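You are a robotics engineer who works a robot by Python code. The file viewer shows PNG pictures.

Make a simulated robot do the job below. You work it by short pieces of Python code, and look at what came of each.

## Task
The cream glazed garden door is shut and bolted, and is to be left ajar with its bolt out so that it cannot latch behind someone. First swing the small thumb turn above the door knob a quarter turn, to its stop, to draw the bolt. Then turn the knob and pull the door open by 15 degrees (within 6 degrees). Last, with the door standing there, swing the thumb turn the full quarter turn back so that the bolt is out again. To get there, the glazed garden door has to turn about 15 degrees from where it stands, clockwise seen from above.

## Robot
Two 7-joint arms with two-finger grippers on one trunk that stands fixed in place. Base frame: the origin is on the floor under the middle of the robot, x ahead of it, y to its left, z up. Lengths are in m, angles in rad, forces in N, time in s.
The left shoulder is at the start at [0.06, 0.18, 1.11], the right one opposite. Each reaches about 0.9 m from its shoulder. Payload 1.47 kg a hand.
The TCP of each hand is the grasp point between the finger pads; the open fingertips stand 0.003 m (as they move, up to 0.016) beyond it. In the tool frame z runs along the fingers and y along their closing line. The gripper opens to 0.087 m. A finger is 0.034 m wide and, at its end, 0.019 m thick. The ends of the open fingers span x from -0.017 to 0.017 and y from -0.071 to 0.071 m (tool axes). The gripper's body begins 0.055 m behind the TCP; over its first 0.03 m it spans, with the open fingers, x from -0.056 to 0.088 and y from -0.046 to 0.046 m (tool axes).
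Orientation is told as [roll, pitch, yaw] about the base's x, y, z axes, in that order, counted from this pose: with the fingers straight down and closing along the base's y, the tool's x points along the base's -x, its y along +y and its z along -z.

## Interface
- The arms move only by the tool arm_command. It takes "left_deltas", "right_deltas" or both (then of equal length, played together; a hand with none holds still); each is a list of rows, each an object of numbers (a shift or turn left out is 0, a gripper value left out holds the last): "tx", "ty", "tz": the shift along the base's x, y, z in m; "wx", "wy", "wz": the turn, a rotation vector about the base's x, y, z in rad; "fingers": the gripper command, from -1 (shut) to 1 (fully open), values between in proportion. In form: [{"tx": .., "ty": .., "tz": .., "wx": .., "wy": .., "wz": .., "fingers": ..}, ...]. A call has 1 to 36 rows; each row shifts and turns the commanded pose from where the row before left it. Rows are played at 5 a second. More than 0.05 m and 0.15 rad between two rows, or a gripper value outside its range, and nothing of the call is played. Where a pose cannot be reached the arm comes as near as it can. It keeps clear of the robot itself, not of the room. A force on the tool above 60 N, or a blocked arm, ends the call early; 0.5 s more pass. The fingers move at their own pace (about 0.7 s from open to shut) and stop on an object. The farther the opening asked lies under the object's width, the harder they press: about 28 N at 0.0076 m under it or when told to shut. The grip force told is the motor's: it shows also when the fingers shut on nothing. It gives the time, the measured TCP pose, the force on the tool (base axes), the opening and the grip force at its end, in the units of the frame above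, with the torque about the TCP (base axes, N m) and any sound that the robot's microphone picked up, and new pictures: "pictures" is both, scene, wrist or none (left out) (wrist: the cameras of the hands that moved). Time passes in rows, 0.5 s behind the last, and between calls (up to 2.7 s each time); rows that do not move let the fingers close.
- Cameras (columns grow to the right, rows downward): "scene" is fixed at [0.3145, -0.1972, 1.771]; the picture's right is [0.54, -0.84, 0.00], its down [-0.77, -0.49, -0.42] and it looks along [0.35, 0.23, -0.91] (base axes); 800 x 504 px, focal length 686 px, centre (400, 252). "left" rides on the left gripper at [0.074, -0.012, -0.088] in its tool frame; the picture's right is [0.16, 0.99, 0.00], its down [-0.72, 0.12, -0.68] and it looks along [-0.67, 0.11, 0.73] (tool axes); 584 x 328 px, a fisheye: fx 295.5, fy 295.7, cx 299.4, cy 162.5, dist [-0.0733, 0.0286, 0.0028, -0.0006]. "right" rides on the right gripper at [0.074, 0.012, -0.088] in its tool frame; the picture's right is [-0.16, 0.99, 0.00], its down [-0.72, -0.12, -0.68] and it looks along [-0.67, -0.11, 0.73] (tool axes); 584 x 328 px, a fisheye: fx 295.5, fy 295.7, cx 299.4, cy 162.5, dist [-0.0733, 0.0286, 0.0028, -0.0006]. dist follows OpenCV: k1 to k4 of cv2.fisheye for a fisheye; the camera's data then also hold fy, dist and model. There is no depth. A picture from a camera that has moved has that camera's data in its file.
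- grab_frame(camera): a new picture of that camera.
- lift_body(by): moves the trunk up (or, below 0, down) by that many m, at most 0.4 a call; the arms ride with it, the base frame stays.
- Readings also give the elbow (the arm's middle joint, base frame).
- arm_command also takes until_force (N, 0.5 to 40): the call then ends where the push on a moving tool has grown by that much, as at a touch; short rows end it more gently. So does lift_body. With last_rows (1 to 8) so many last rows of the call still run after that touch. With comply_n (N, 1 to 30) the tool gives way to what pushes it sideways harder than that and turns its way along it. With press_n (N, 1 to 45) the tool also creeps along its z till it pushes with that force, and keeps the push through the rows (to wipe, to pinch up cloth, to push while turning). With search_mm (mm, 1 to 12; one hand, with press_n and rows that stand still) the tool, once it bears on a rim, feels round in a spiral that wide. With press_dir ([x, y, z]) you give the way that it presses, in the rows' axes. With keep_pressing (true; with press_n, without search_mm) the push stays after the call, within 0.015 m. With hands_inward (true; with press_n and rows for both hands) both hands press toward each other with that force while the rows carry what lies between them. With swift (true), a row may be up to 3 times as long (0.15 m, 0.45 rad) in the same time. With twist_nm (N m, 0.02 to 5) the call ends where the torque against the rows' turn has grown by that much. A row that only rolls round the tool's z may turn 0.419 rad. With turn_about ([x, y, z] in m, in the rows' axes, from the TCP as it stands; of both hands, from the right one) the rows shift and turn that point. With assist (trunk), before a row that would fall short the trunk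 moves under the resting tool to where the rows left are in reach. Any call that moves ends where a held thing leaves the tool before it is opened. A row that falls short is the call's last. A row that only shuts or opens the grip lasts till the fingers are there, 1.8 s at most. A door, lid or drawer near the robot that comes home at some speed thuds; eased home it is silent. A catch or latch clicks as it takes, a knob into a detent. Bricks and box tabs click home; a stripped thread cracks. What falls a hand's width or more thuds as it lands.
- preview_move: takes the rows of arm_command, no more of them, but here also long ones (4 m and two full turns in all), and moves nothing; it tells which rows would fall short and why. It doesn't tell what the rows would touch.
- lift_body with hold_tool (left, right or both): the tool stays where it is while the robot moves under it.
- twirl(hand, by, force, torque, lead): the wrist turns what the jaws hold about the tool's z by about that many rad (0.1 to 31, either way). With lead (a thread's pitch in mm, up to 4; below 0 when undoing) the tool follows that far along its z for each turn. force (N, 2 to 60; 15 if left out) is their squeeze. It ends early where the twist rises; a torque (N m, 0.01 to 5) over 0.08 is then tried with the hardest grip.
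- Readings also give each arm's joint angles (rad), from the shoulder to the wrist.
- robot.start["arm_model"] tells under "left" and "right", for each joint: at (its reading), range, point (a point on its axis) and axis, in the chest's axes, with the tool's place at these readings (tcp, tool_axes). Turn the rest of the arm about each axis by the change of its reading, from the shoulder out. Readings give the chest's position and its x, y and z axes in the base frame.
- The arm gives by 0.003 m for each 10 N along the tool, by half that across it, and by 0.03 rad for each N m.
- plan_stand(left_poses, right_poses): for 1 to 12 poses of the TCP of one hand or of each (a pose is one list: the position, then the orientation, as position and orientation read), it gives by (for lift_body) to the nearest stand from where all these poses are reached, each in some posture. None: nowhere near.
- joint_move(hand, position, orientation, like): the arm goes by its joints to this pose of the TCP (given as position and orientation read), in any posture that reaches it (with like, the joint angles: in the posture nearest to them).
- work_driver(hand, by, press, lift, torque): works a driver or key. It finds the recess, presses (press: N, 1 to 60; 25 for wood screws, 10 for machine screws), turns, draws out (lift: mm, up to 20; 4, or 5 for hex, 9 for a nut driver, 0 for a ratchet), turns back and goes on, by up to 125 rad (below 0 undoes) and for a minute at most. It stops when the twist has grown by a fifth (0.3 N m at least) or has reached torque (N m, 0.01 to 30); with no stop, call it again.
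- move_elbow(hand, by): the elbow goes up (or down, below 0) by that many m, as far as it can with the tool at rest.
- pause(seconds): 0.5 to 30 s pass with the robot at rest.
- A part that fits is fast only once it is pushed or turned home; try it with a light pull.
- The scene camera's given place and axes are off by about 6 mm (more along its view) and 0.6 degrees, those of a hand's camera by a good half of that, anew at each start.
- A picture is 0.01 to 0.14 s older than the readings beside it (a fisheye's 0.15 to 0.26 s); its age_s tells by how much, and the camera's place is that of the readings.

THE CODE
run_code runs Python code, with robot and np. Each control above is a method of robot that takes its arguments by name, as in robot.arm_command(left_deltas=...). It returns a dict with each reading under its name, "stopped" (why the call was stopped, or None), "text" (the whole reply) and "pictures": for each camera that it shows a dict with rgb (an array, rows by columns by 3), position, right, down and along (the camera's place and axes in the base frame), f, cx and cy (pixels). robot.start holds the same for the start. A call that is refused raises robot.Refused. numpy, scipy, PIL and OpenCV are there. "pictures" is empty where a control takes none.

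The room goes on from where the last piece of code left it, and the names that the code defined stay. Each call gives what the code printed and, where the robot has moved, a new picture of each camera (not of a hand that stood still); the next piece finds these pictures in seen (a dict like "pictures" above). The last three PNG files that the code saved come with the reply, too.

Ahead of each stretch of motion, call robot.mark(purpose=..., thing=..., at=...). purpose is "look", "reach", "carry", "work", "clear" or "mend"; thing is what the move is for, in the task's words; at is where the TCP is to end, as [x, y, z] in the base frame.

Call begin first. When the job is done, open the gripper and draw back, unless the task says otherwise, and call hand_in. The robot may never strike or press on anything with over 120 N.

Request:
begin()

```text
The code runs in /workdir/runs/start0.
time: 0.0
left_position: [0.5072, 0.2116, 1.1368]
left_orientation: [-0.001, 0.001, 0.001]
left_force: [0.8, -0.2, 0.2]
left_wrist_torque: [0.02, -0.03, 0.0]
left_gripper_width: 0.0867
left_grasp_force: 0.2
left_joint angles: [-0.077, 0.274, 0.026, 1.782, -0.391, 1.152, 0.276]
left_elbow: [0.1961, 0.2874, 1.4335]
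right_position: [0.4861, -0.2458, 1.0875]
right_orientation: [0.0, 0.0, 0.0]
right_force: [-0.4, 0.3, 0.8]
right_wrist_torque: [-0.03, -0.01, 0.0]
right_gripper_width: 0.0871
right_grasp_force: 0.1
right_joint angles: [-0.047, 0.257, -0.066, 1.922, -0.4, 0.997, 0.208]
right_elbow: [0.1913, -0.2953, 1.4342]
trunk travel left (down, up): [-0.109, 0.121]
chest position: [0.0297, 0.0004, 1.1101]
chest axes: [[1.0, 0.0002, 0.0], [-0.0002, 1.0, 0.0], [0.0, 0.0, 1.0]]
at 0 s; pictures: scene, right, left
```

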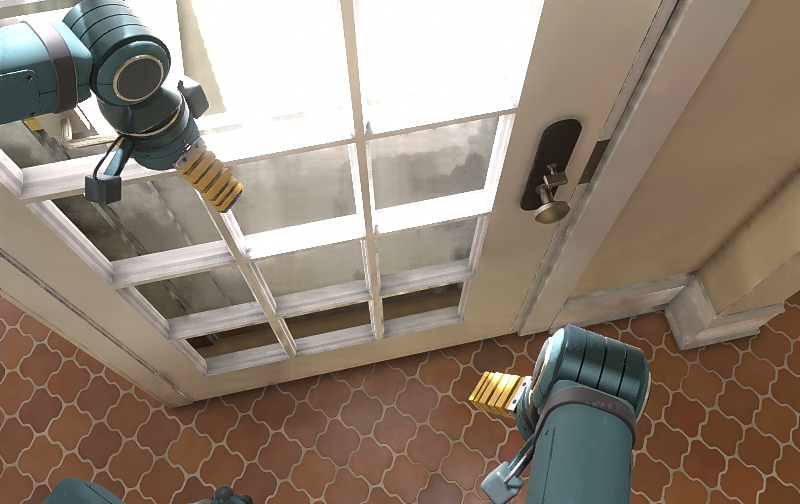

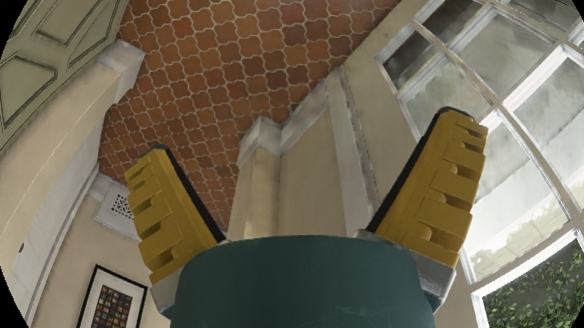

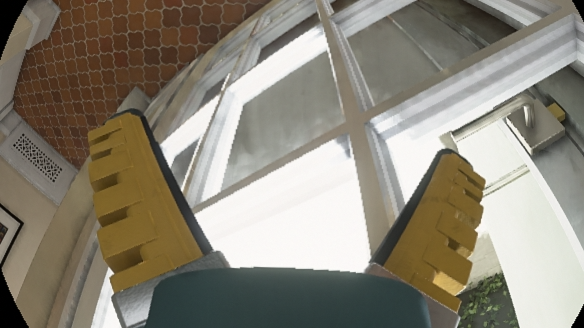

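```python
from PIL import Image
import cv2, json
s=robot.start
print(s.keys())
for k,p in s['pictures'].items():
    print(k,{a:b for a,b in p.items() if a!='rgb'})
print(s['arm_model'])
sc=s['pictures']['scene']
im=Image.fromarray(sc['rgb'])
im.crop((490,90,650,250)).resize((960,960),Image.BICUBIC).save('a.png')
im.resize((1600,1008),Image.BICUBIC).save('b.png')
Image.fromarray(s['pictures']['right']['rgb']).resize((1752,984),Image.BICUBIC).save('c.png')
```

```text
dict_keys(['stopped', 'text', 'time', 'left_position', 'left_orientation', 'left_force', 'left_wrist_torque', 'left_gripper_width', 'left_grasp_force', 'left_joint angles', 'left_elbow', 'right_position', 'right_orientation', 'right_force', 'right_wrist_torque', 'right_gripper_width', 'right_grasp_force', 'right_joint angles', 'right_elbow', 'trunk travel left (down, up)', 'chest position', 'chest axes', 'pictures', 'arm_model'])
scene {'position': array([ 0.3145, -0.1972,  1.771 ]), 'right': array([ 0.5362, -0.8441,  0.    ]), 'down': array([-0.7658, -0.4865, -0.4205]), 'along': array([ 0.3549,  0.2255, -0.9073]), 'f': 685.8, 'cx': 400.0, 'cy': 252.0, 'age_s': 0.086}
right {'position': array([ 0.4118, -0.2349,  1.1758]), 'right': array([0.158 , 0.9874, 0.0011]), 'down': array([ 0.724 , -0.1166,  0.6797]), 'along': array([ 0.6714, -0.1066, -0.7334]), 'f': 295.5, 'cx': 299.4, 'cy': 162.5, 'fy': 295.7, 'dist': array([-0.0733,  0.0286,  0.0028, -0.0006]), 'model': 'fisheye', 'age_s': 0.243}
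left {'position': array([0.4329, 0.2008, 1.2227]), 'right': array([-0.159 ,  0.9873, -0.0016]), 'down': array([0.7238, 0.1177, 0.6799]), 'along': array([ 0.6714,  0.1069, -0.7333]), 'f': 295.5, 'cx': 299.4, 'cy': 162.5, 'fy': 295.7, 'dist': array([-0.0733,  0.0286,  0.0028, -0.0006]), 'model': 'fisheye', 'age_s': 0.217}
{'left': {'at': [-0.07662, 0.27489, 0.0267, 1.78216, -0.3906, 1.15192, 0.27524], 'range': [[-2.25147, 2.25147], [-1.46608, 2.05949], [-2.56563, 2.56563], [0.03491, 2.56563], [-2.86234, 2.86234], [-2.00713, 2.00713], [-3.00197, 3.00197]], 'point': [[0.03, 0.1229, -0.1556], [0.03, 0.1797, 0.0], [0.0596, 0.2136, 0.0995], [0.1644, 0.2857, 0.3234], [0.2764, 0.2689, 0.3114], [0.4773, 0.2122, 0.2185], [0.4773, 0.2122, 0.1485]], 'axis': [[0.0, 0.3429, 0.9394], [0.0765, 0.9366, -0.3419], [-0.2706, -0.3105, -0.9113], [0.1022, 0.9319, -0.3479], [-0.8792, 0.2482, 0.4067], [0.2717, 0.9624, -0.0001], [0.0, 0.0001, 1.0]], 'slides': [False, False, False, False, False, False, False], 'tcp': [0.4773, 0.2122, 0.0261], 'tool_axes': [[-1.0, -0.0001, 0.0], [-0.0001, 1.0, -0.0001], [0.0, -0.0001, -1.0]]}, 'right': {'at': [-0.04695, 0.25639, -0.06562, 1.92091, -0.4002, 0.99693, 0.20787], 'range': [[-2.25147, 2.25147], [-1.46608, 2.05949], [-2.56563, 2.56563], [0.03491, 2.56563], [-2.86234, 2.86234], [-2.00713, 2.00713], [-3.00197, 3.00197]], 'point': [[0.03, -0.1229, -0.1556], [0.03, -0.1797, 0.0], [0.0577, -0.2147, 0.0997], [0.1585, -0.2938, 0.3231], [0.2682, -0.2856, 0.2937], [0.456, -0.2459, 0.1697], [0.456, -0.2459, 0.0997]], 'axis': [[0.0, 0.3429, -0.9394], [-0.0469, 0.9383, 0.3425], [0.2533, -0.3205, 0.9128], [0.0165, 0.9448, 0.3272], [0.8217, 0.1736, -0.5428], [-0.2067, 0.9784, 0.0], [0.0001, 0.0001, -1.0]], 'slides': [False, False, False, False, False, False, False], 'tcp':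 [0.456, -0.2459, -0.0227], 'tool_axes': [[-1.0, -0.0003, -0.0001], [-0.0003, 1.0, 0.0], [0.0001, 0.0001, -1.0]]}}
at 0 s; pictures: a.png, b.png, c.png
```

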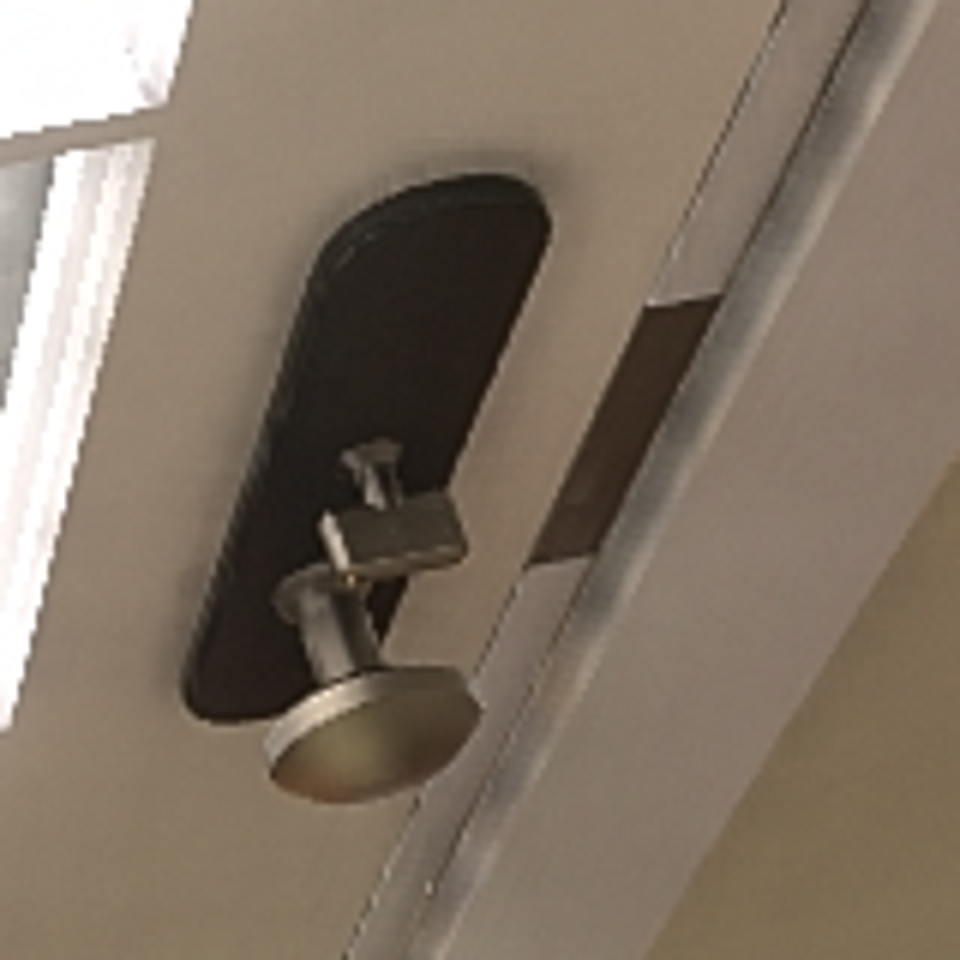

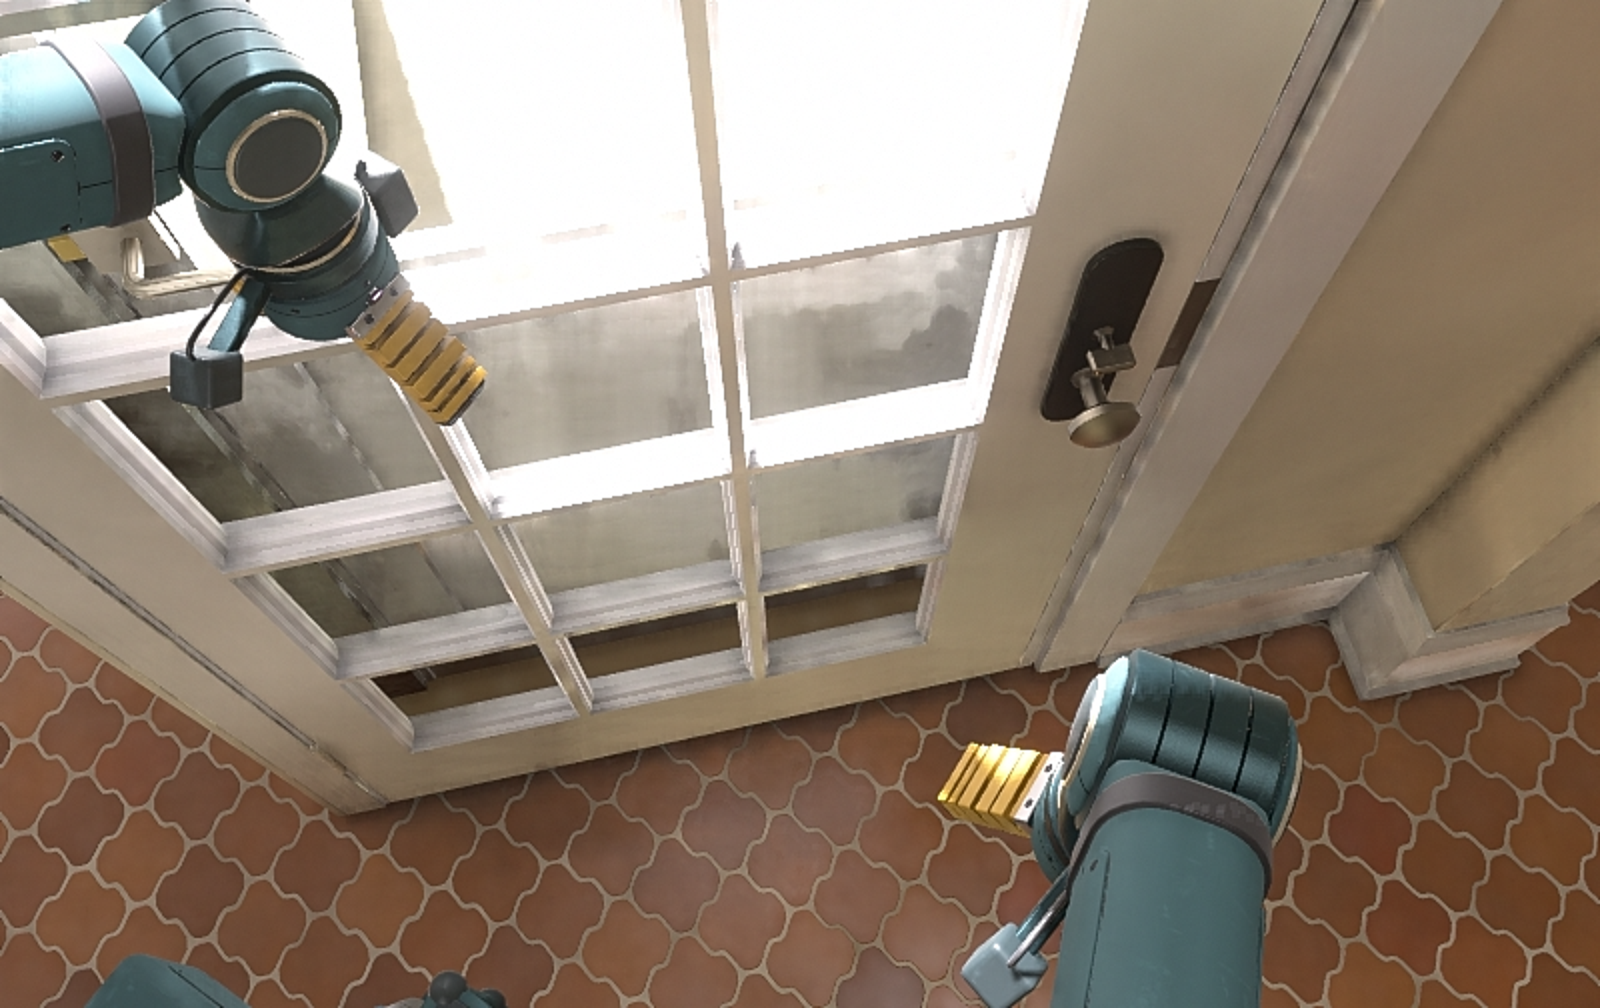

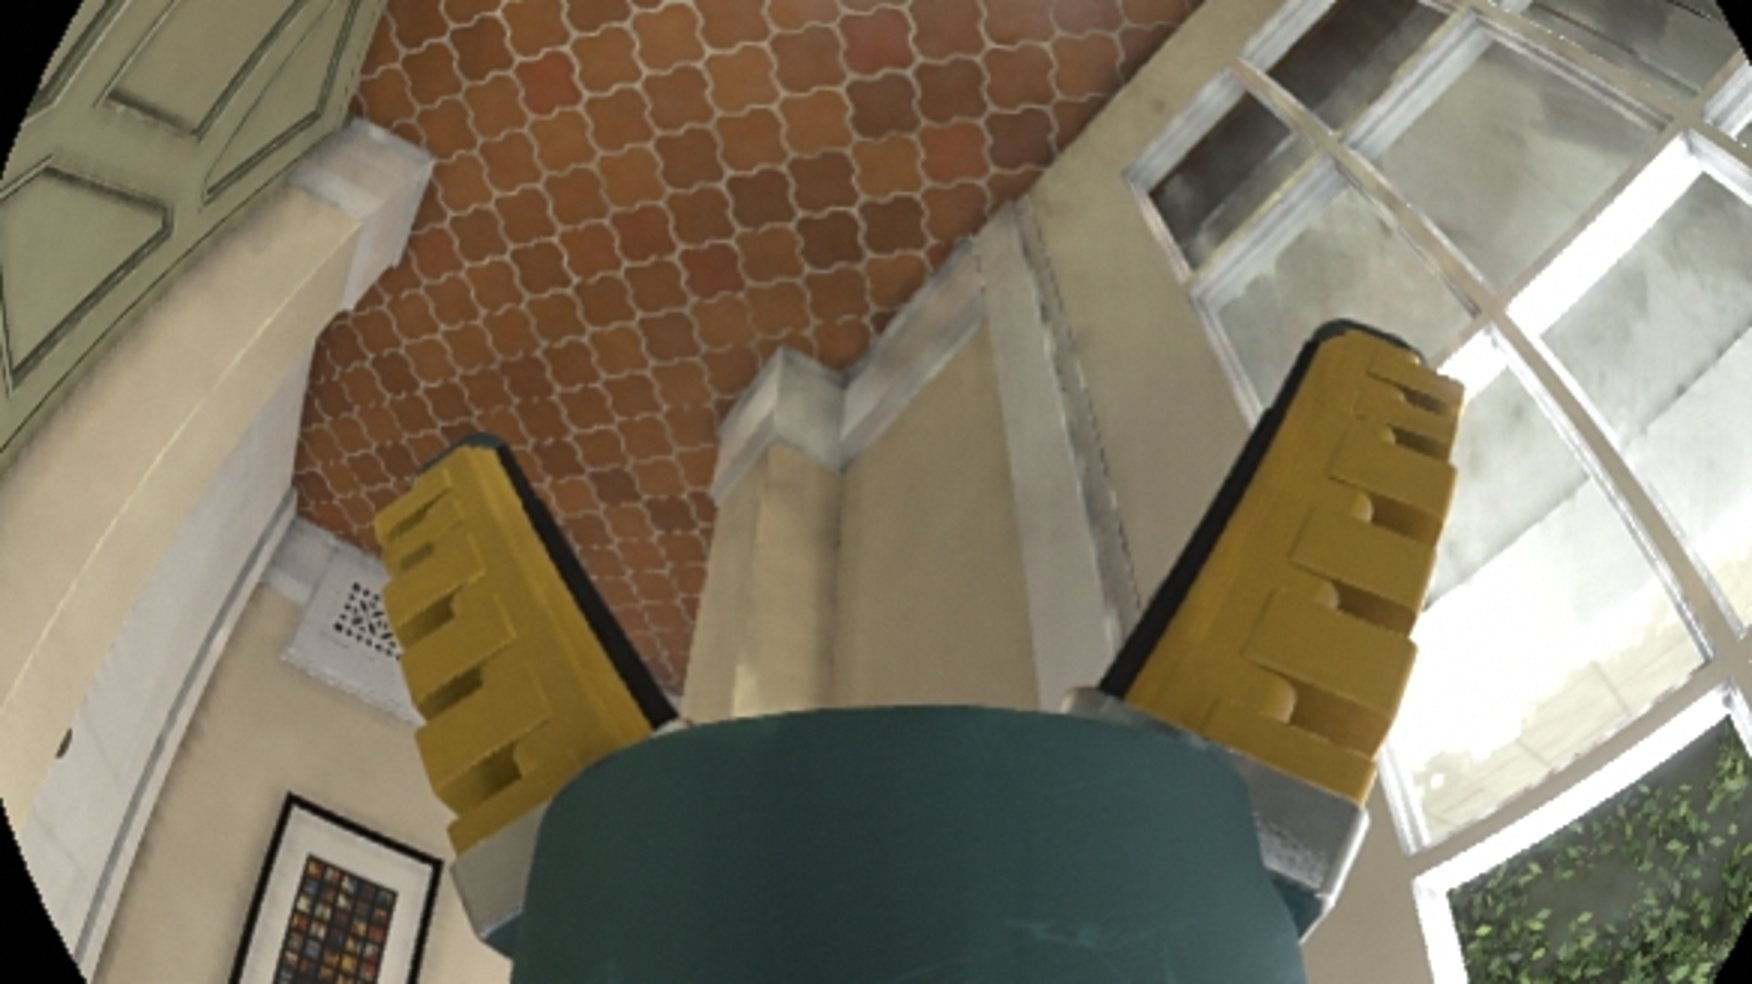

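```python
from scipy.spatial.transform import Rotation as Rot
np.set_printoptions(precision=4,suppress=True)
def ray(p,u,v):
    if p.get('model')=='fisheye':
        K=np.array([[p['f'],0,p['cx']],[0,p['fy'],p['cy']],[0,0,1.]])
        xd=(u-p['cx'])/p['f']; yd=(v-p['cy'])/p['fy']
        td=np.hypot(xd,yd); k=p['dist']; t=td
        for _ in range(30):
            t=t-(t*(1+k[0]*t**2+k[1]*t**4+k[2]*t**6+k[3]*t**8)-td)/(1+3*k[0]*t**2+5*k[1]*t**4+7*k[2]*t**6+9*k[3]*t**8)
        x,y,z=np.sin(t)*xd/max(td,1e-9),np.sin(t)*yd/max(td,1e-9),np.cos(t)
    else:
        x,y,z=(u-p['cx'])/p['f'],(v-p['cy'])/p['f'],1
    d=x*np.array(p['right'])+y*np.array(p['down'])+z*np.array(p['along'])
    return np.array(p['position']),d/np.linalg.norm(d)
def proj(p,X):
    d=np.array(X)-p['position']
    x,y,z=d@p['right'],d@p['down'],d@p['along']
    if p.get('model')=='fisheye':
        r=np.hypot(x,y); t=np.arctan2(r,z); k=p['dist']
        td=t*(1+k[0]*t**2+k[1]*t**4+k[2]*t**6+k[3]*t**8)
        return np.array([p['cx']+p['f']*td*x/max(r,1e-9),p['cy']+p['fy']*td*y/max(r,1e-9)])
    return np.array([p['cx']+p['f']*x/z,p['cy']+p['f']*y/z])
def hit(p,u,v,P0,n):
    o,d=ray(p,u,v); n=np.array(n)
    return o+d*((np.array(P0)-o)@n)/(d@n)
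def tri(obs):
    A=np.zeros((3,3));b=np.zeros(3)
    for p,u,v in obs:
        o,d=ray(p,u,v);M=np.eye(3)-np.outer(d,d);A+=M;b+=M@o
    X=np.linalg.solve(A,b)
    return X,[proj(p,X)-[u,v] for p,u,v in obs]
rc=s['pictures']['right'];lc=s['pictures']['left']
for z in (0,0.01):
    A=hit(sc,385/2,803/2,[0,0,z],[0,0,1]);B=hit(sc,1022/2,663/2,[0,0,z],[0,0,1])
    print(A,B,np.linalg.norm(B-A),np.degrees(np.arctan2(*(B-A)[1::-1])))
# horizontal bars
for a,b in [((45,402),(1030,220)),((230,575),(978,428)),((412,752),(930,640)),((340,680),(948,552))]:
    A=hit(sc,a[0]/2,a[1]/2,[0,0,0],[0,0,1]);B=hit(sc,b[0]/2,b[1]/2,[0,0,0],[0,0,1])
    print(np.degrees(np.arctan2(*(B-A)[1::-1])))
print(tri([(sc,930/2,640/2),(rc,1124/3,175/3)]))
print(tri([(sc,1022/2,663/2),(rc,1028/3,192/3)]))
print(tri([(sc,1033/2,222/2),(rc,1412/3,868/3)]))
print(tri([(sc,720/2,280/2),(rc,1722/3,665/3),(lc,357,121)]))
print(tri([(sc,740/2,475/2),(rc,1492/3,315/3)]))
Image.fromarray(lc['rgb']).resize((1752,984),Image.BICUBIC).save('c.png')
```

```text
[0.3601 0.4673 0.    ] [ 0.9682 -0.137   0.    ] 0.8573716953499972 -44.8215952487263
[0.3598 0.4636 0.01  ] [ 0.9646 -0.1374  0.01  ] 0.8525305225925156 -44.8215952487263
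-45.07245689159982
-45.18705660484693
-44.851921711666876
-44.84077800179605
(array([ 0.8621, -0.0278,  0.1737]), [array([-3.5848,  1.2829]), array([-1.3367,  1.9687])])
(array([ 1.0139, -0.1245, -0.1395]), [array([-3.3432,  0.2636]), array([-1.4488,  1.2779])])
(array([ 0.8465, -0.0331,  1.0447]), [array([-2.7782,  0.0776]), array([-1.8678,  1.0728])])
(array([0.6945, 0.1948, 0.9916]), [array([-53.6986,  -1.4587]), array([ 17.3927, -40.8756]), array([-97.6366,  68.2298])])
(array([0.7024, 0.1098, 0.763 ]), [array([-1.2682,  0.7029]), array([-0.5336,  0.9899])])
at 0 s; pictures: c.png
```

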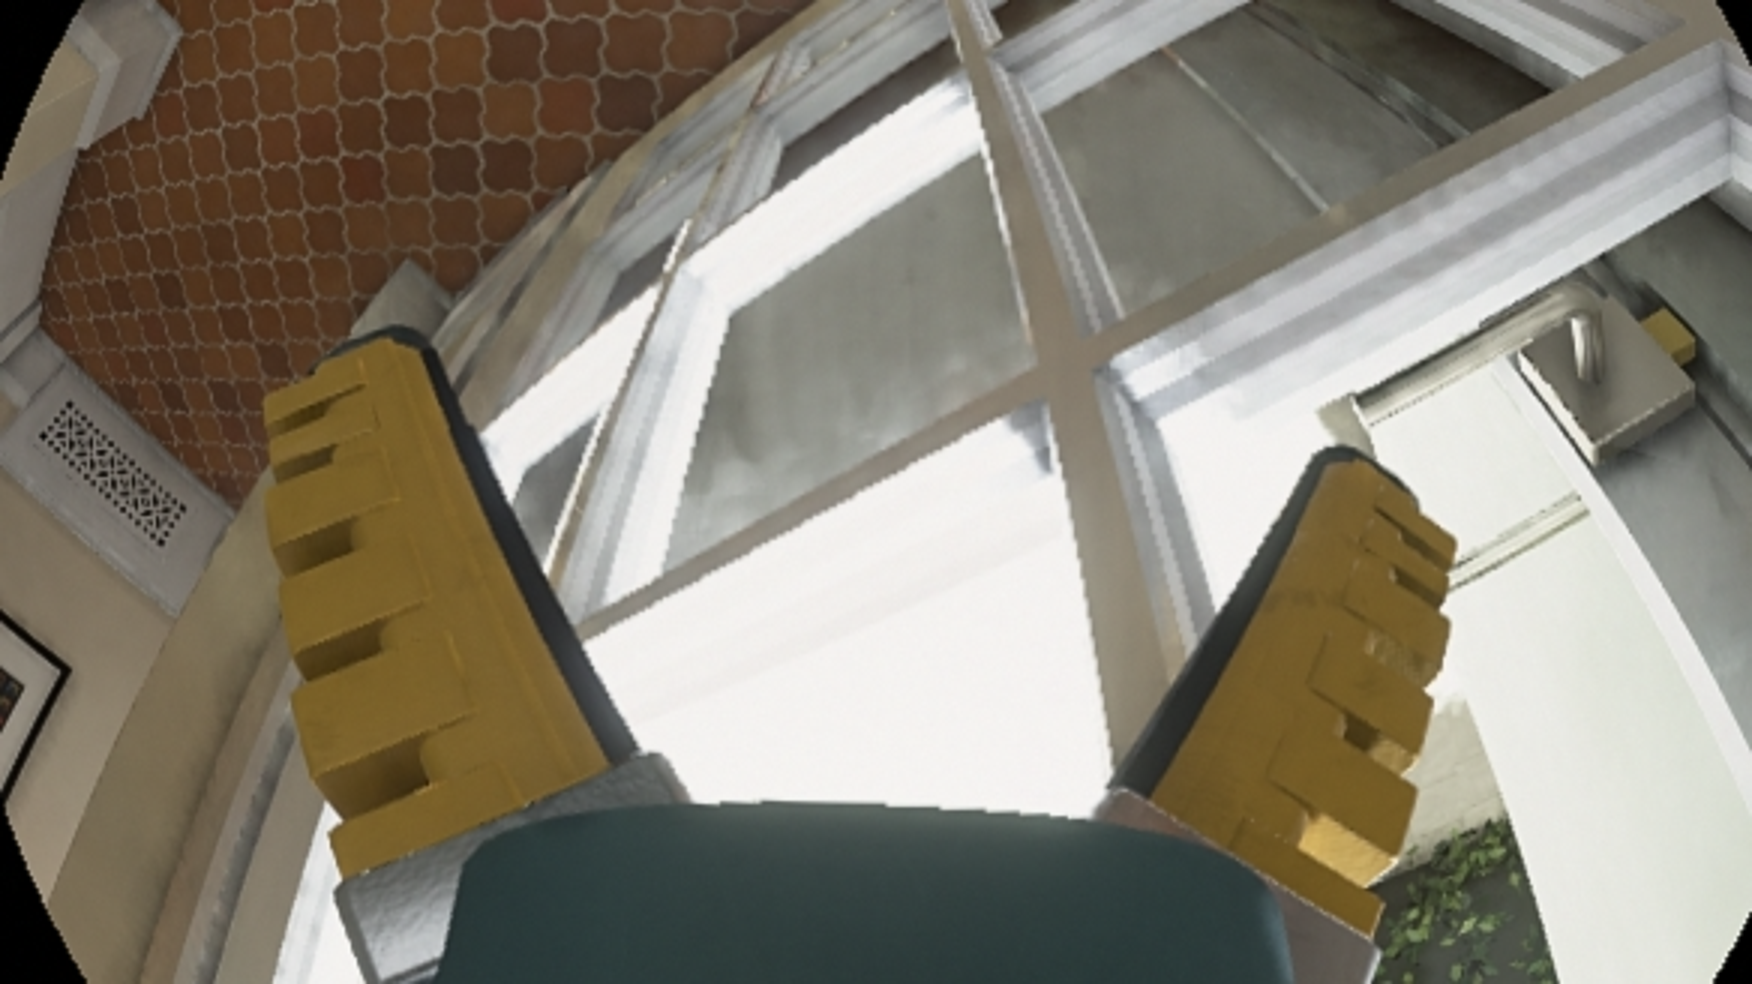

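```python
n=np.array([1,1,0])/2**.5; e=np.array([1,-1,0])/2**.5; Z=np.array([0,0,1.])
def loc(X): return np.array([X@e,X@n,X[2]])
for D in (0.575,0.583):
    P0=n*D
    print('D',D)
    for nm,(u,v),off in [('plate top',(460,180),0.003),('plate bot',(235,720),0.003),('tt base',(372,460),0.005),('knob base',(312,597),0.005),('edge',(645,305),0),('edge2',(525,565),0),('plate L',(312,265),0.003),('plate R',(551,225),0.003)]:
        X=hit(sc,490+u/6,90+v/6,P0-n*off,n);print(nm,X,loc(X))
    tb=hit(sc,490+372/6,90+460/6,P0-n*.005,n); kb=hit(sc,490+312/6,90+597/6,P0-n*.005,n)
    for nm,(u,v) in [('a',(330,512)),('b',(447,490)),('c',(467,545)),('d',(352,568))]:
        X=hit(sc,490+u/6,90+v/6,tb+Z*.004,Z);print(nm,loc(X))
    for nm,(u,v) in [('kl',(266,758)),('kr',(482,702)),('kc',(374,730))]:
        X=hit(sc,490+u/6,90+v/6,kb,Z);print(nm,loc(X))
    for nm,(u,v) in [('hinge gap',(385/2,803/2)),('hinge gap2',(1,250)),('h3',(157,373))]:
        print(nm,loc(hit(sc,u,v,P0,n)))
im.crop((0,230,240,430)).resize((1200,1000),Image.BICUBIC).save('a.png')
```

```text
D 0.575
plate top [ 0.9005 -0.0916  1.0055] [0.7015 0.572  1.0055]
plate bot [ 0.8949 -0.086   0.7533] [0.6936 0.572  0.7533]
tt base [ 0.9013 -0.0952  0.8894] [0.7046 0.57   0.8894]
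knob base [ 0.8995 -0.0934  0.8221] [0.7021 0.57   0.8221]
edge [ 0.949  -0.1358  0.9305] [0.7671 0.575  0.9305]
edge2 [ 0.9489 -0.1358  0.8065] [0.767  0.575  0.8065]
plate L [ 0.8792 -0.0703  0.9818] [0.6714 0.572  0.9818]
plate R [ 0.9204 -0.1115  0.9795] [0.7296 0.572  0.9795]
a [0.6882 0.5556 0.8934]
b [0.7185 0.5554 0.8934]
c [0.7184 0.5392 0.8934]
d [0.6886 0.5391 0.8934]
kl [0.6758 0.5264 0.8221]
kr [0.736  0.53   0.8221]
kc [0.7058 0.5282 0.8221]
hinge gap [-0.067   0.575   0.0356]
hinge gap2 [-0.072   0.575   0.9448]
h3 [-0.0677  0.575   0.3133]
D 0.583
plate top [ 0.9101 -0.0899  0.993 ] [0.7071 0.58   0.993 ]
plate bot [ 0.9044 -0.0842  0.7367] [0.6991 0.58   0.7367]
tt base [ 0.9109 -0.0935  0.8749] [0.7102 0.578  0.8749]
knob base [ 0.9091 -0.0917  0.8065] [0.7077 0.578  0.8065]
edge [ 0.9593 -0.1348  0.9168] [0.7737 0.583  0.9168]
edge2 [ 0.9592 -0.1348  0.7908] [0.7736 0.583  0.7908]
plate L [ 0.8884 -0.0682  0.9689] [0.6764 0.58   0.9689]
plate R [ 0.9303 -0.1101  0.9665] [0.7356 0.58   0.9665]
a [0.6936 0.5634 0.8789]
b [0.7244 0.5632 0.8789]
c [0.7242 0.5467 0.8789]
d [0.694  0.5467 0.8789]
kl [0.6809 0.5337 0.8065]
kr [0.7421 0.5373 0.8065]
kc [0.7114 0.5355 0.8065]
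hinge gap [-0.074   0.583   0.0074]
hinge gap2 [-0.079   0.583   0.9314]
h3 [-0.0746  0.583   0.2896]
at 0 s; pictures: a.png
```

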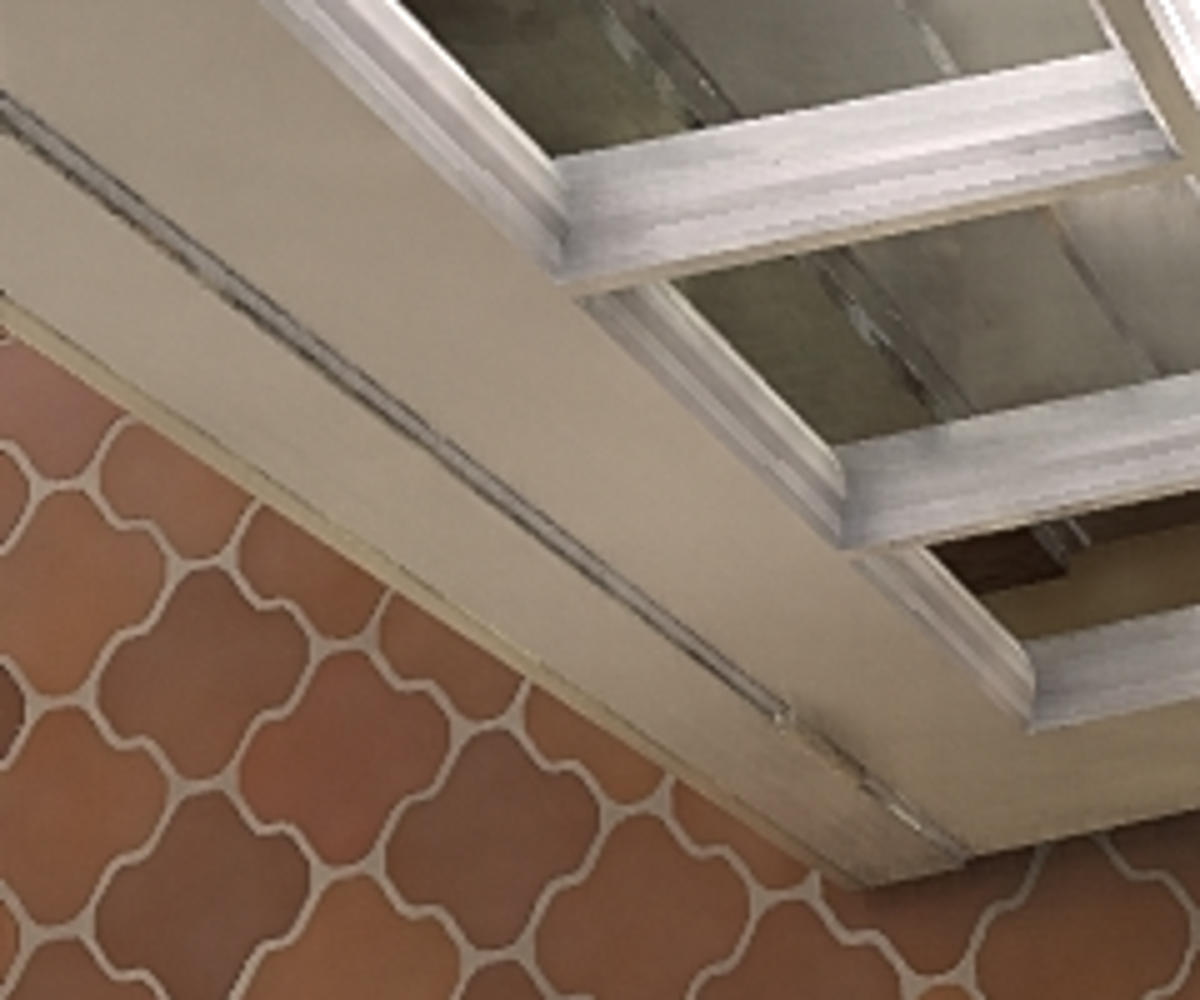

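```python
R0=np.diag([-1.,1,-1])
def ori2R(o): return Rot.from_euler('xyz',o).as_matrix()@R0
def R2ori(R): return Rot.from_matrix(R@R0.T).as_euler('xyz')
def W(a,b,c): return a*e+b*n+c*Z
def rv(v): return Rot.from_rotvec(np.array(v,float)).as_matrix()
def toolR(roll,nn=n):
    # roll 0: camera on top (tool x up); positive roll = clockwise as seen facing the door
    x=Z; z=nn; y=np.cross(z,x)
    return rv(nn*roll)@np.c_[x,y,z]
TT=W(0.708,0.555,0.88); KN=W(0.708,0.535,0.81)
for nm,P in (('tt',TT),('kn',KN)):
    for r in (-180,-90,0,90):
        pose=list(P)+list(R2ori(toolR(np.radians(r))))
        try:
            o=robot.plan_stand(right_poses=[pose]); print(nm,r,'R',o['text'])
            o=robot.plan_stand(left_poses=[pose]); print(nm,r,'L',o['text'])
        except Exception as ex: print(ex)
```

```text
solution.py:74: UserWarning: Gimbal lock detected. Setting third angle to zero since it is not possible to uniquely determine all angles.
tt -180 R by: None
tt -180 L by: None
tt -90 R by: None
tt -90 L by: None
tt 0 R by: None
tt 0 L by: None
tt 90 R by: None
tt 90 L by: None
kn -180 R by: None
kn -180 L by: None
kn -90 R by: None
kn -90 L by: None
kn 0 R by: None
kn 0 L by: None
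kn 90 R by: None
kn 90 L by: None
at 0 s; pictures: scene
```

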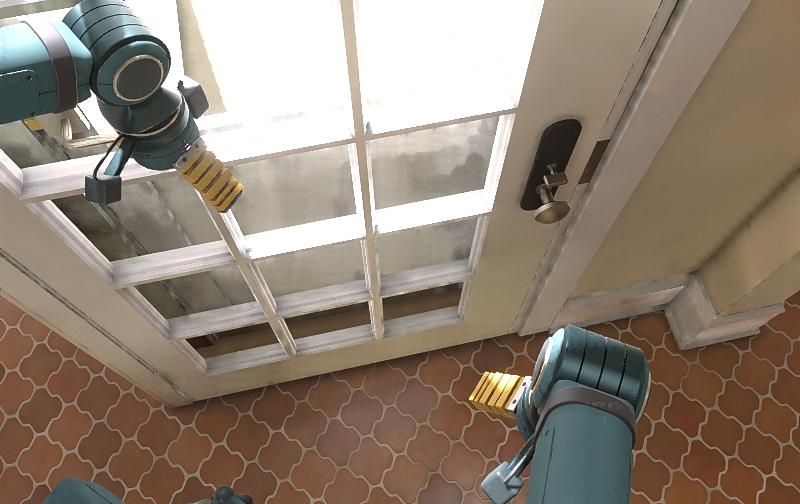

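```python
import warnings; warnings.filterwarnings('ignore')
AM=s['arm_model']
def fk(q,hand='right',chest=np.array(s['chest position'])):
    m=AM[hand];R=np.eye(3);t=np.zeros(3);pts=[]
    for i in range(7):
        a=np.array(m['axis'][i]);a=a/np.linalg.norm(a);p=np.array(m['point'][i])
        pts.append(R@p+t+chest)
        Ri=rv(a*(q[i]-m['at'][i]))
        t=t+R@(p-Ri@p);R=R@Ri
    return R@np.array(m['tcp'])+t+chest,R@np.array(m['tool_axes']).T,pts
q0=np.array(s['right_joint angles'])
for q4 in (0.035,0.1,0.17,0.25,0.35,0.5,0.6,0.7,0.9):
    q=q0.copy();q[3]=q4;P,R,pts=fk(q);print(q4,np.linalg.norm(pts[5]-pts[1]))
SH=np.array([0.0597,-0.1793,1.001])
for nm,P in (('tt',W(0.708,0.545,0.88)),('kn',W(0.708,0.532,0.81))):
  for lean in (0,2,4,6,8,10,15):
    out=[]
    for r in (-179,-90,1,90):
        R=rv([0,0,-np.radians(lean)])@toolR(np.radians(r))
        o=robot.plan_stand(right_poses=[list(P)+list(R2ori(R))]);out.append(o['by'])
    print(nm,lean,round(np.linalg.norm(P-R[:,2]*.1924-SH),4),out)
```

```text
0.035 0.7012763772460163
0.1 0.7029474905528478
0.17 0.7039181395504536
0.25 0.7039733133121624
0.35 0.7024611897825611
0.5 0.6969084878674577
0.6 0.6910305670391448
0.7 0.6834283393724123
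0.9 0.6631316537210324
tt 0 0.7045 [None, None, None, None]
tt 2 0.6994 [None, None, None, None]
tt 4 0.6946 [None, None, None, None]
tt 6 0.6899 [None, None, None, None]
tt 8 0.6854 [None, None, None, None]
tt 10 0.6811 [None, None, None, None]
tt 15 0.6715 [None, None, None, None]
kn 0 0.712 [None, None, None, None]
kn 2 0.707 [None, None, None, None]
kn 4 0.7022 [None, None, None, None]
kn 6 0.6975 [None, None, None, None]
kn 8 0.6931 [None, None, None, None]
kn 10 0.6888 [None, None, None, None]
kn 15 0.6792 [None, None, None, None]
at 0 s; pictures: scene
```

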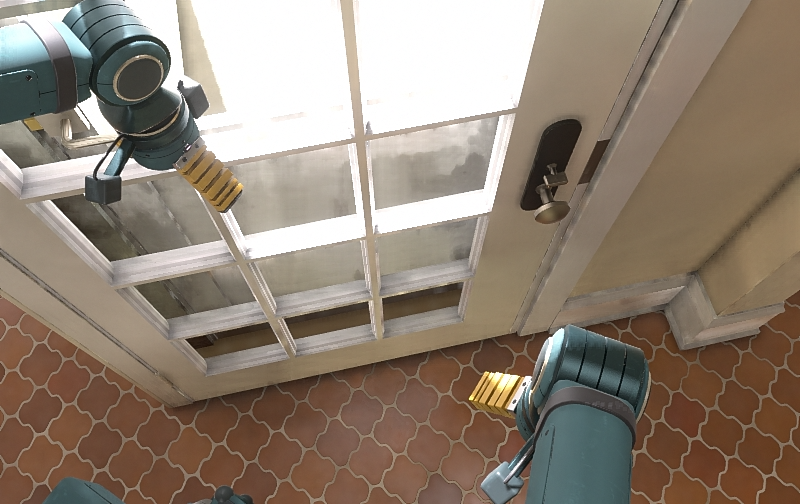

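```python
for b in (0.35,0.42,0.46,0.48,0.50,0.52):
    P=W(0.708,b,0.88);out=[]
    for r in (-179,-90,1,90):
        R=toolR(np.radians(r))
        o=robot.plan_stand(right_poses=[list(P)+list(R2ori(R))]);out.append(o['by'])
    print(b,round(np.linalg.norm(P-R[:,2]*.1924-SH),4),out)
def row(dp,dw,f=None):
    r=dict(tx=float(dp[0]),ty=float(dp[1]),tz=float(dp[2]),wx=float(dw[0]),wy=float(dw[1]),wz=float(dw[2]))
    if f is not None: r['fingers']=float(f)
    return r
def lg(R): return Rot.from_matrix(R).as_rotvec()
Pc=np.array(s['right_position']);Rc=ori2R(s['right_orientation'])
for r in (-179,-90,90):
    R=toolR(np.radians(r));P=W(0.708,0.545,0.88+0.109)
    o=robot.preview_move(right_deltas=[row(P-n*.1-Pc,lg(R@Rc.T))]+[row(n*.01,[0,0,0])]*10)
    print(r,o['text'])
```

```text
0.35 0.6032 [-0.1, -0.1, -0.1, -0.1]
0.42 0.6345 [-0.1, -0.1, -0.1, -0.1]
0.46 0.6551 [-0.1, -0.1, -0.1, -0.1]
0.48 0.6661 [-0.1, -0.1, -0.1, -0.1]
0.5 0.6775 [None, None, None, None]
0.52 0.6892 [None, None, None, None]
-179 every row is in reach
-90 every row is in reach
90 every row is in reach
at 0 s; pictures: scene
```

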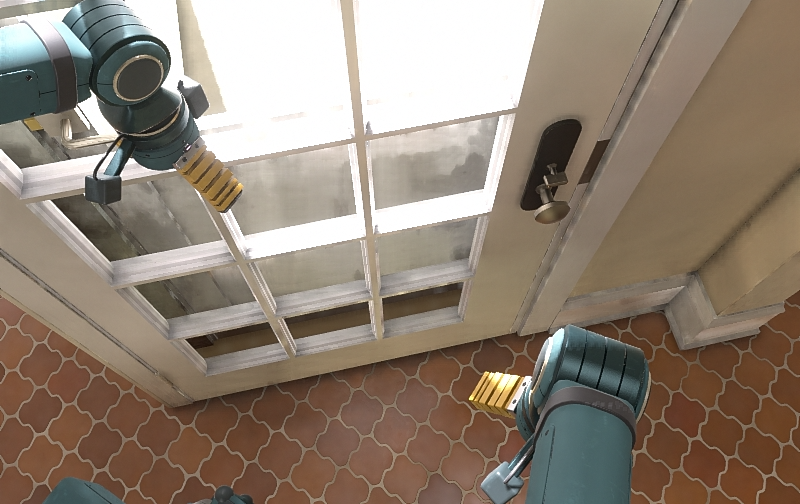

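```python
for zz in (0.88+0.109,0.81+0.109,1.11):
    R=toolR(np.radians(-90));P=W(0.708,0.50,zz)
    o=robot.preview_move(right_deltas=[row(P-Pc,lg(R@Rc.T))]+[row(n*.01,[0,0,0])]*12)
    print(zz,[round(np.linalg.norm(P+n*.01*i-R[:,2]*.1924-SH-Z*.109),4) for i in range(13)]);print(o['text'])
print(o.keys())
```

```text
0.989 [np.float64(0.6775), np.float64(0.6833), np.float64(0.6892), np.float64(0.6953), np.float64(0.7014), np.float64(0.7076), np.float64(0.7139), np.float64(0.7203), np.float64(0.7267), np.float64(0.7332), np.float64(0.7399), np.float64(0.7466), np.float64(0.7533)]
right hand would fall short: row 6, 7, 8, 9, 10, 11, 12, 13 (row 6: the arm is stretched; short by 0.004 m and 0.0 rad; no clear posture reaches the last pose from here; with assist the robot looks for a place from which the rows are in reach)
0.919 [np.float64(0.6934), np.float64(0.6991), np.float64(0.7049), np.float64(0.7108), np.float64(0.7168), np.float64(0.7229), np.float64(0.729), np.float64(0.7353), np.float64(0.7416), np.float64(0.748), np.float64(0.7545), np.float64(0.761), np.float64(0.7677)]
right hand would fall short: row 4, 5, 6, 7, 8, 9, 10, 11, 12, 13 (row 4: the arm is stretched; short by 0.008 m and 0.0 rad; no clear posture reaches the last pose from here; with assist the robot looks for a place from which the rows are in reach)
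1.11 [np.float64(0.6666), np.float64(0.6725), np.float64(0.6785), np.float64(0.6847), np.float64(0.6909), np.float64(0.6972), np.float64(0.7035), np.float64(0.71), np.float64(0.7166), np.float64(0.7232), np.float64(0.7299), np.float64(0.7367), np.float64(0.7435)]
right hand would fall short: row 8, 9, 10, 11, 12, 13 (row 8: the arm is stretched; short by 0.009 m and 0.0 rad; no clear posture reaches the last pose from here; with assist the robot looks for a place from which the rows are in reach)
dict_keys(['stopped', 'text', 'right hand would fall short', 'pictures'])
at 0 s; pictures: scene
```

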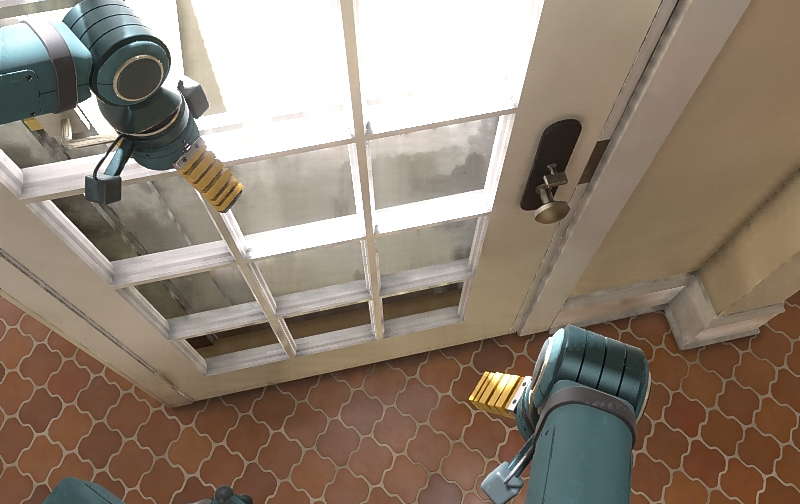

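```python
def fw(w): return float(np.clip(-1+2*w/0.087,-1,1))
def ease(N,a=0.25):
    t=(np.arange(N)+.5)/N
    v=np.minimum(1,np.minimum(t,1-t)/a); return np.r_[0,np.cumsum(v)/v.sum()]
def path(P0,Ra,P1,Rb,N,w0=None,w1=None,a=.25):
    S=ease(N,a);w=lg(Rb@Ra.T)
    return [row((P1-P0)*(S[i+1]-S[i]),w*(S[i+1]-S[i]),None if w1 is None else fw(w0+(w1-w0)*S[i+1])) for i in range(N)]
def poses2rows(ps,f=None):
    return [row(ps[i+1][0]-ps[i][0],lg(ps[i+1][1]@ps[i][1].T),f) for i in range(len(ps)-1)]
def cur(o,h='right'): return np.array(o[h+'_position']),ori2R(o[h+'_orientation'])
def ik(q,P,R,hand='right',chest=np.array(s['chest position'])):
    q=q.copy()
    for _ in range(40):
        p,r,_p=fk(q,hand,chest);er=np.r_[P-p,lg(R@r.T)*.3]
        J=np.zeros((6,7))
        for i in range(7):
            d=q.copy();d[i]+=1e-5;p2,r2,_p=fk(d,hand,chest);J[:,i]=np.r_[p2-p,lg(r2@r.T)*.3]/1e-5
        q+=J.T@np.linalg.solve(J@J.T+1e-4*np.eye(6),er)
    return q
Rt=rv([0,0,-np.radians(6)])@toolR(np.radians(-90))
P1=W(0.708,0.545,0.88+0.109)-Rt[:,2]*0.085
rr=path(Pc,Rc,P1,Rt,17,0.087,0.021)
PL,RL=cur(s,'left')
ll=path(PL,RL,np.array([0.33,0.20,1.12]),RL,17)
q=q0.copy();P=Pc.copy();R=Rc.copy()
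for r in rr:
    P=P+[r['tx'],r['ty'],r['tz']];R=rv([r['wx'],r['wy'],r['wz']])@R
    q=ik(q,P,R);print(q,fk(q)[2][3])
print(P1,robot.preview_move(right_deltas=rr,left_deltas=ll)['text'])
```

```text
[-0.0406  0.262  -0.0647  1.913  -0.3858  0.9884  0.2009] [ 0.1901 -0.2938  1.4323]
[-0.022   0.2766 -0.0601  1.895  -0.3427  0.9607  0.1816] [ 0.1952 -0.2952  1.4297]
[ 0.0108  0.3019 -0.0495  1.866  -0.2681  0.916   0.1471] [ 0.2037 -0.2978  1.425 ]
[ 0.0607  0.339  -0.0276  1.8276 -0.1587  0.8563  0.094 ] [ 0.2158 -0.3026  1.4173]
[ 0.1278  0.3876  0.012   1.7837 -0.0203  0.7888  0.0228] [ 0.2307 -0.3102  1.406 ]
[ 0.2021  0.441   0.0675  1.7415  0.1204  0.7263 -0.0543] [ 0.2456 -0.32    1.3922]
[ 0.282   0.5009  0.1389  1.6996  0.2593  0.6679 -0.1361] [ 0.2604 -0.3322  1.3752]
[ 0.3651  0.5693  0.2254  1.6564  0.3923  0.6123 -0.2217] [ 0.2748 -0.3464  1.3545]
[ 0.4481  0.6489  0.3249  1.61    0.5156  0.5587 -0.311 ] [ 0.2887 -0.3623  1.3292]
[ 0.527   0.7422  0.435   1.558   0.6256  0.5067 -0.4038] [ 0.302  -0.3786  1.2985]
[ 0.5969  0.8513  0.5521  1.4982  0.7194  0.4577 -0.5004] [ 0.3146 -0.3937  1.2616]
[ 0.6524  0.9766  0.6721  1.4275  0.7955  0.4153 -0.5999] [ 0.3266 -0.4048  1.2188]
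[ 0.6879  1.1153  0.7905  1.3426  0.8538  0.3855 -0.6998] [ 0.3382 -0.4086  1.1716]
[ 0.6981  1.2349  0.8831  1.2586  0.89    0.3766 -0.7784] [ 0.3476 -0.4041  1.1318]
[ 0.6928  1.3201  0.9443  1.1887  0.9112  0.3824 -0.8296] [ 0.3546 -0.3959  1.1045]
[ 0.6841  1.37    0.9783  1.1418  0.9228  0.3917 -0.8572] [ 0.359  -0.3888  1.0891]
[ 0.6802  1.3863  0.989   1.1253  0.9266  0.3958 -0.8658] [ 0.3606 -0.386   1.0841]
[ 0.8199 -0.1688  0.989 ] every row is in reach
at 0 s; pictures: scene
```

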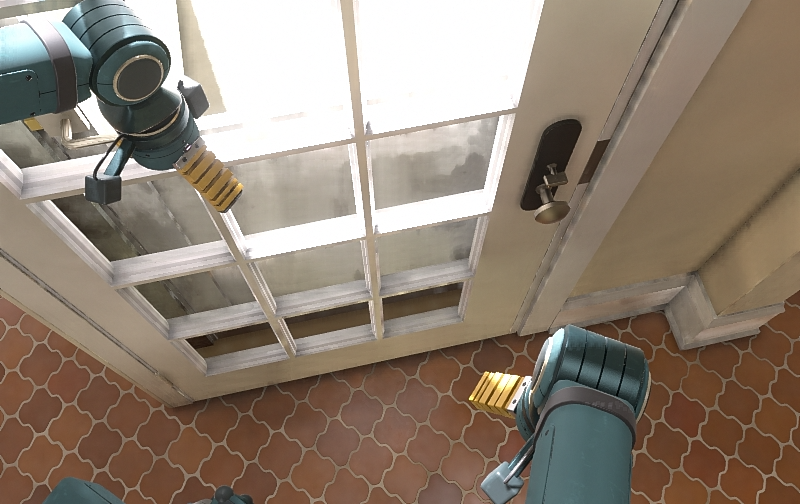

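```python
robot.mark(purpose='reach',thing='thumb turn',at=[float(x) for x in P1-Z*.109])
o1=robot.arm_command(right_deltas=rr,left_deltas=ll,pictures='both')
print(o1['text'])
pA=robot.grab_frame(camera='right')['pictures']['right']
Image.fromarray(pA['rgb']).resize((1752,984),Image.BICUBIC).save('a.png')
if o1['stopped'] is None:
    o2=robot.lift_body(by=o1['trunk travel left (down, up)'][0] if 'trunk travel left (down, up)' in o1 else -0.109)
    print(o2['text'])
```

```text
time: 3.8
left_position: [0.3295, 0.2006, 1.1184]
left_orientation: [-0.001, 0.001, 0.001]
left_force: [-1.2, -0.6, 0.4]
left_wrist_torque: [0.01, 0.02, 0.01]
left_gripper_width: 0.0867
left_grasp_force: 0.1
left_joint angles: [-0.117, -0.154, 0.061, 2.36, -0.393, 1.033, 0.396]
left_elbow: [0.0415, 0.3032, 1.4565]
right_position: [0.8201, -0.1686, 0.9892]
right_orientation: [1.565, 0.005, -0.892]
right_force: [-0.6, -0.2, 0.8]
right_wrist_torque: [0.01, 0.01, 0.04]
right_gripper_width: 0.0233
right_grasp_force: 4.9
right_joint angles: [0.686, 1.395, 1.009, 1.126, 0.888, 0.382, -0.84]
right_elbow: [0.3597, -0.3831, 1.0836]
left joints allow a turn about the tool's z of: [3.491, -2.618]
right joints allow a turn about the tool's z of: [4.014, -3.491]
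trunk travel left (down, up): [-0.109, 0.121]
chest position: [0.0298, 0.0005, 1.11]
chest axes: [[1.0, 0.0, -0.0001], [0.0, 1.0, -0.0001], [0.0001, 0.0001, 1.0]]
time: 5.7
left_position: [0.3302, 0.1994, 1.011]
left_orientation: [-0.001, 0.001, 0.001]
left_force: [-0.2, -0.2, -0.4]
left_wrist_torque: [0.01, 0.03, 0.02]
left_gripper_width: 0.0867
left_grasp_force: 0.2
left_joint angles: [-0.113, -0.155, 0.063, 2.356, -0.391, 1.037, 0.394]
left_elbow: [0.0409, 0.3066, 1.3429]
right_position: [0.8195, -0.1698, 0.882]
right_orientation: [1.565, 0.003, -0.892]
right_force: [0.5, -0.1, 0.7]
right_wrist_torque: [-0.01, -0.03, -0.02]
right_gripper_width: 0.0233
right_grasp_force: 4.9
right_joint angles: [0.688, 1.393, 1.012, 1.131, 0.888, 0.379, -0.84]
right_elbow: [0.3622, -0.3859, 0.9708]
trunk travel left (down, up): [0.0, 0.23]
chest position: [0.0299, -0.0008, 1.0019]
chest axes: [[1.0, 0.0, -0.0001], [0.0, 1.0, 0.0], [0.0001, 0.0, 1.0]]
at 6 s; pictures: scene, right, left, a.png
```

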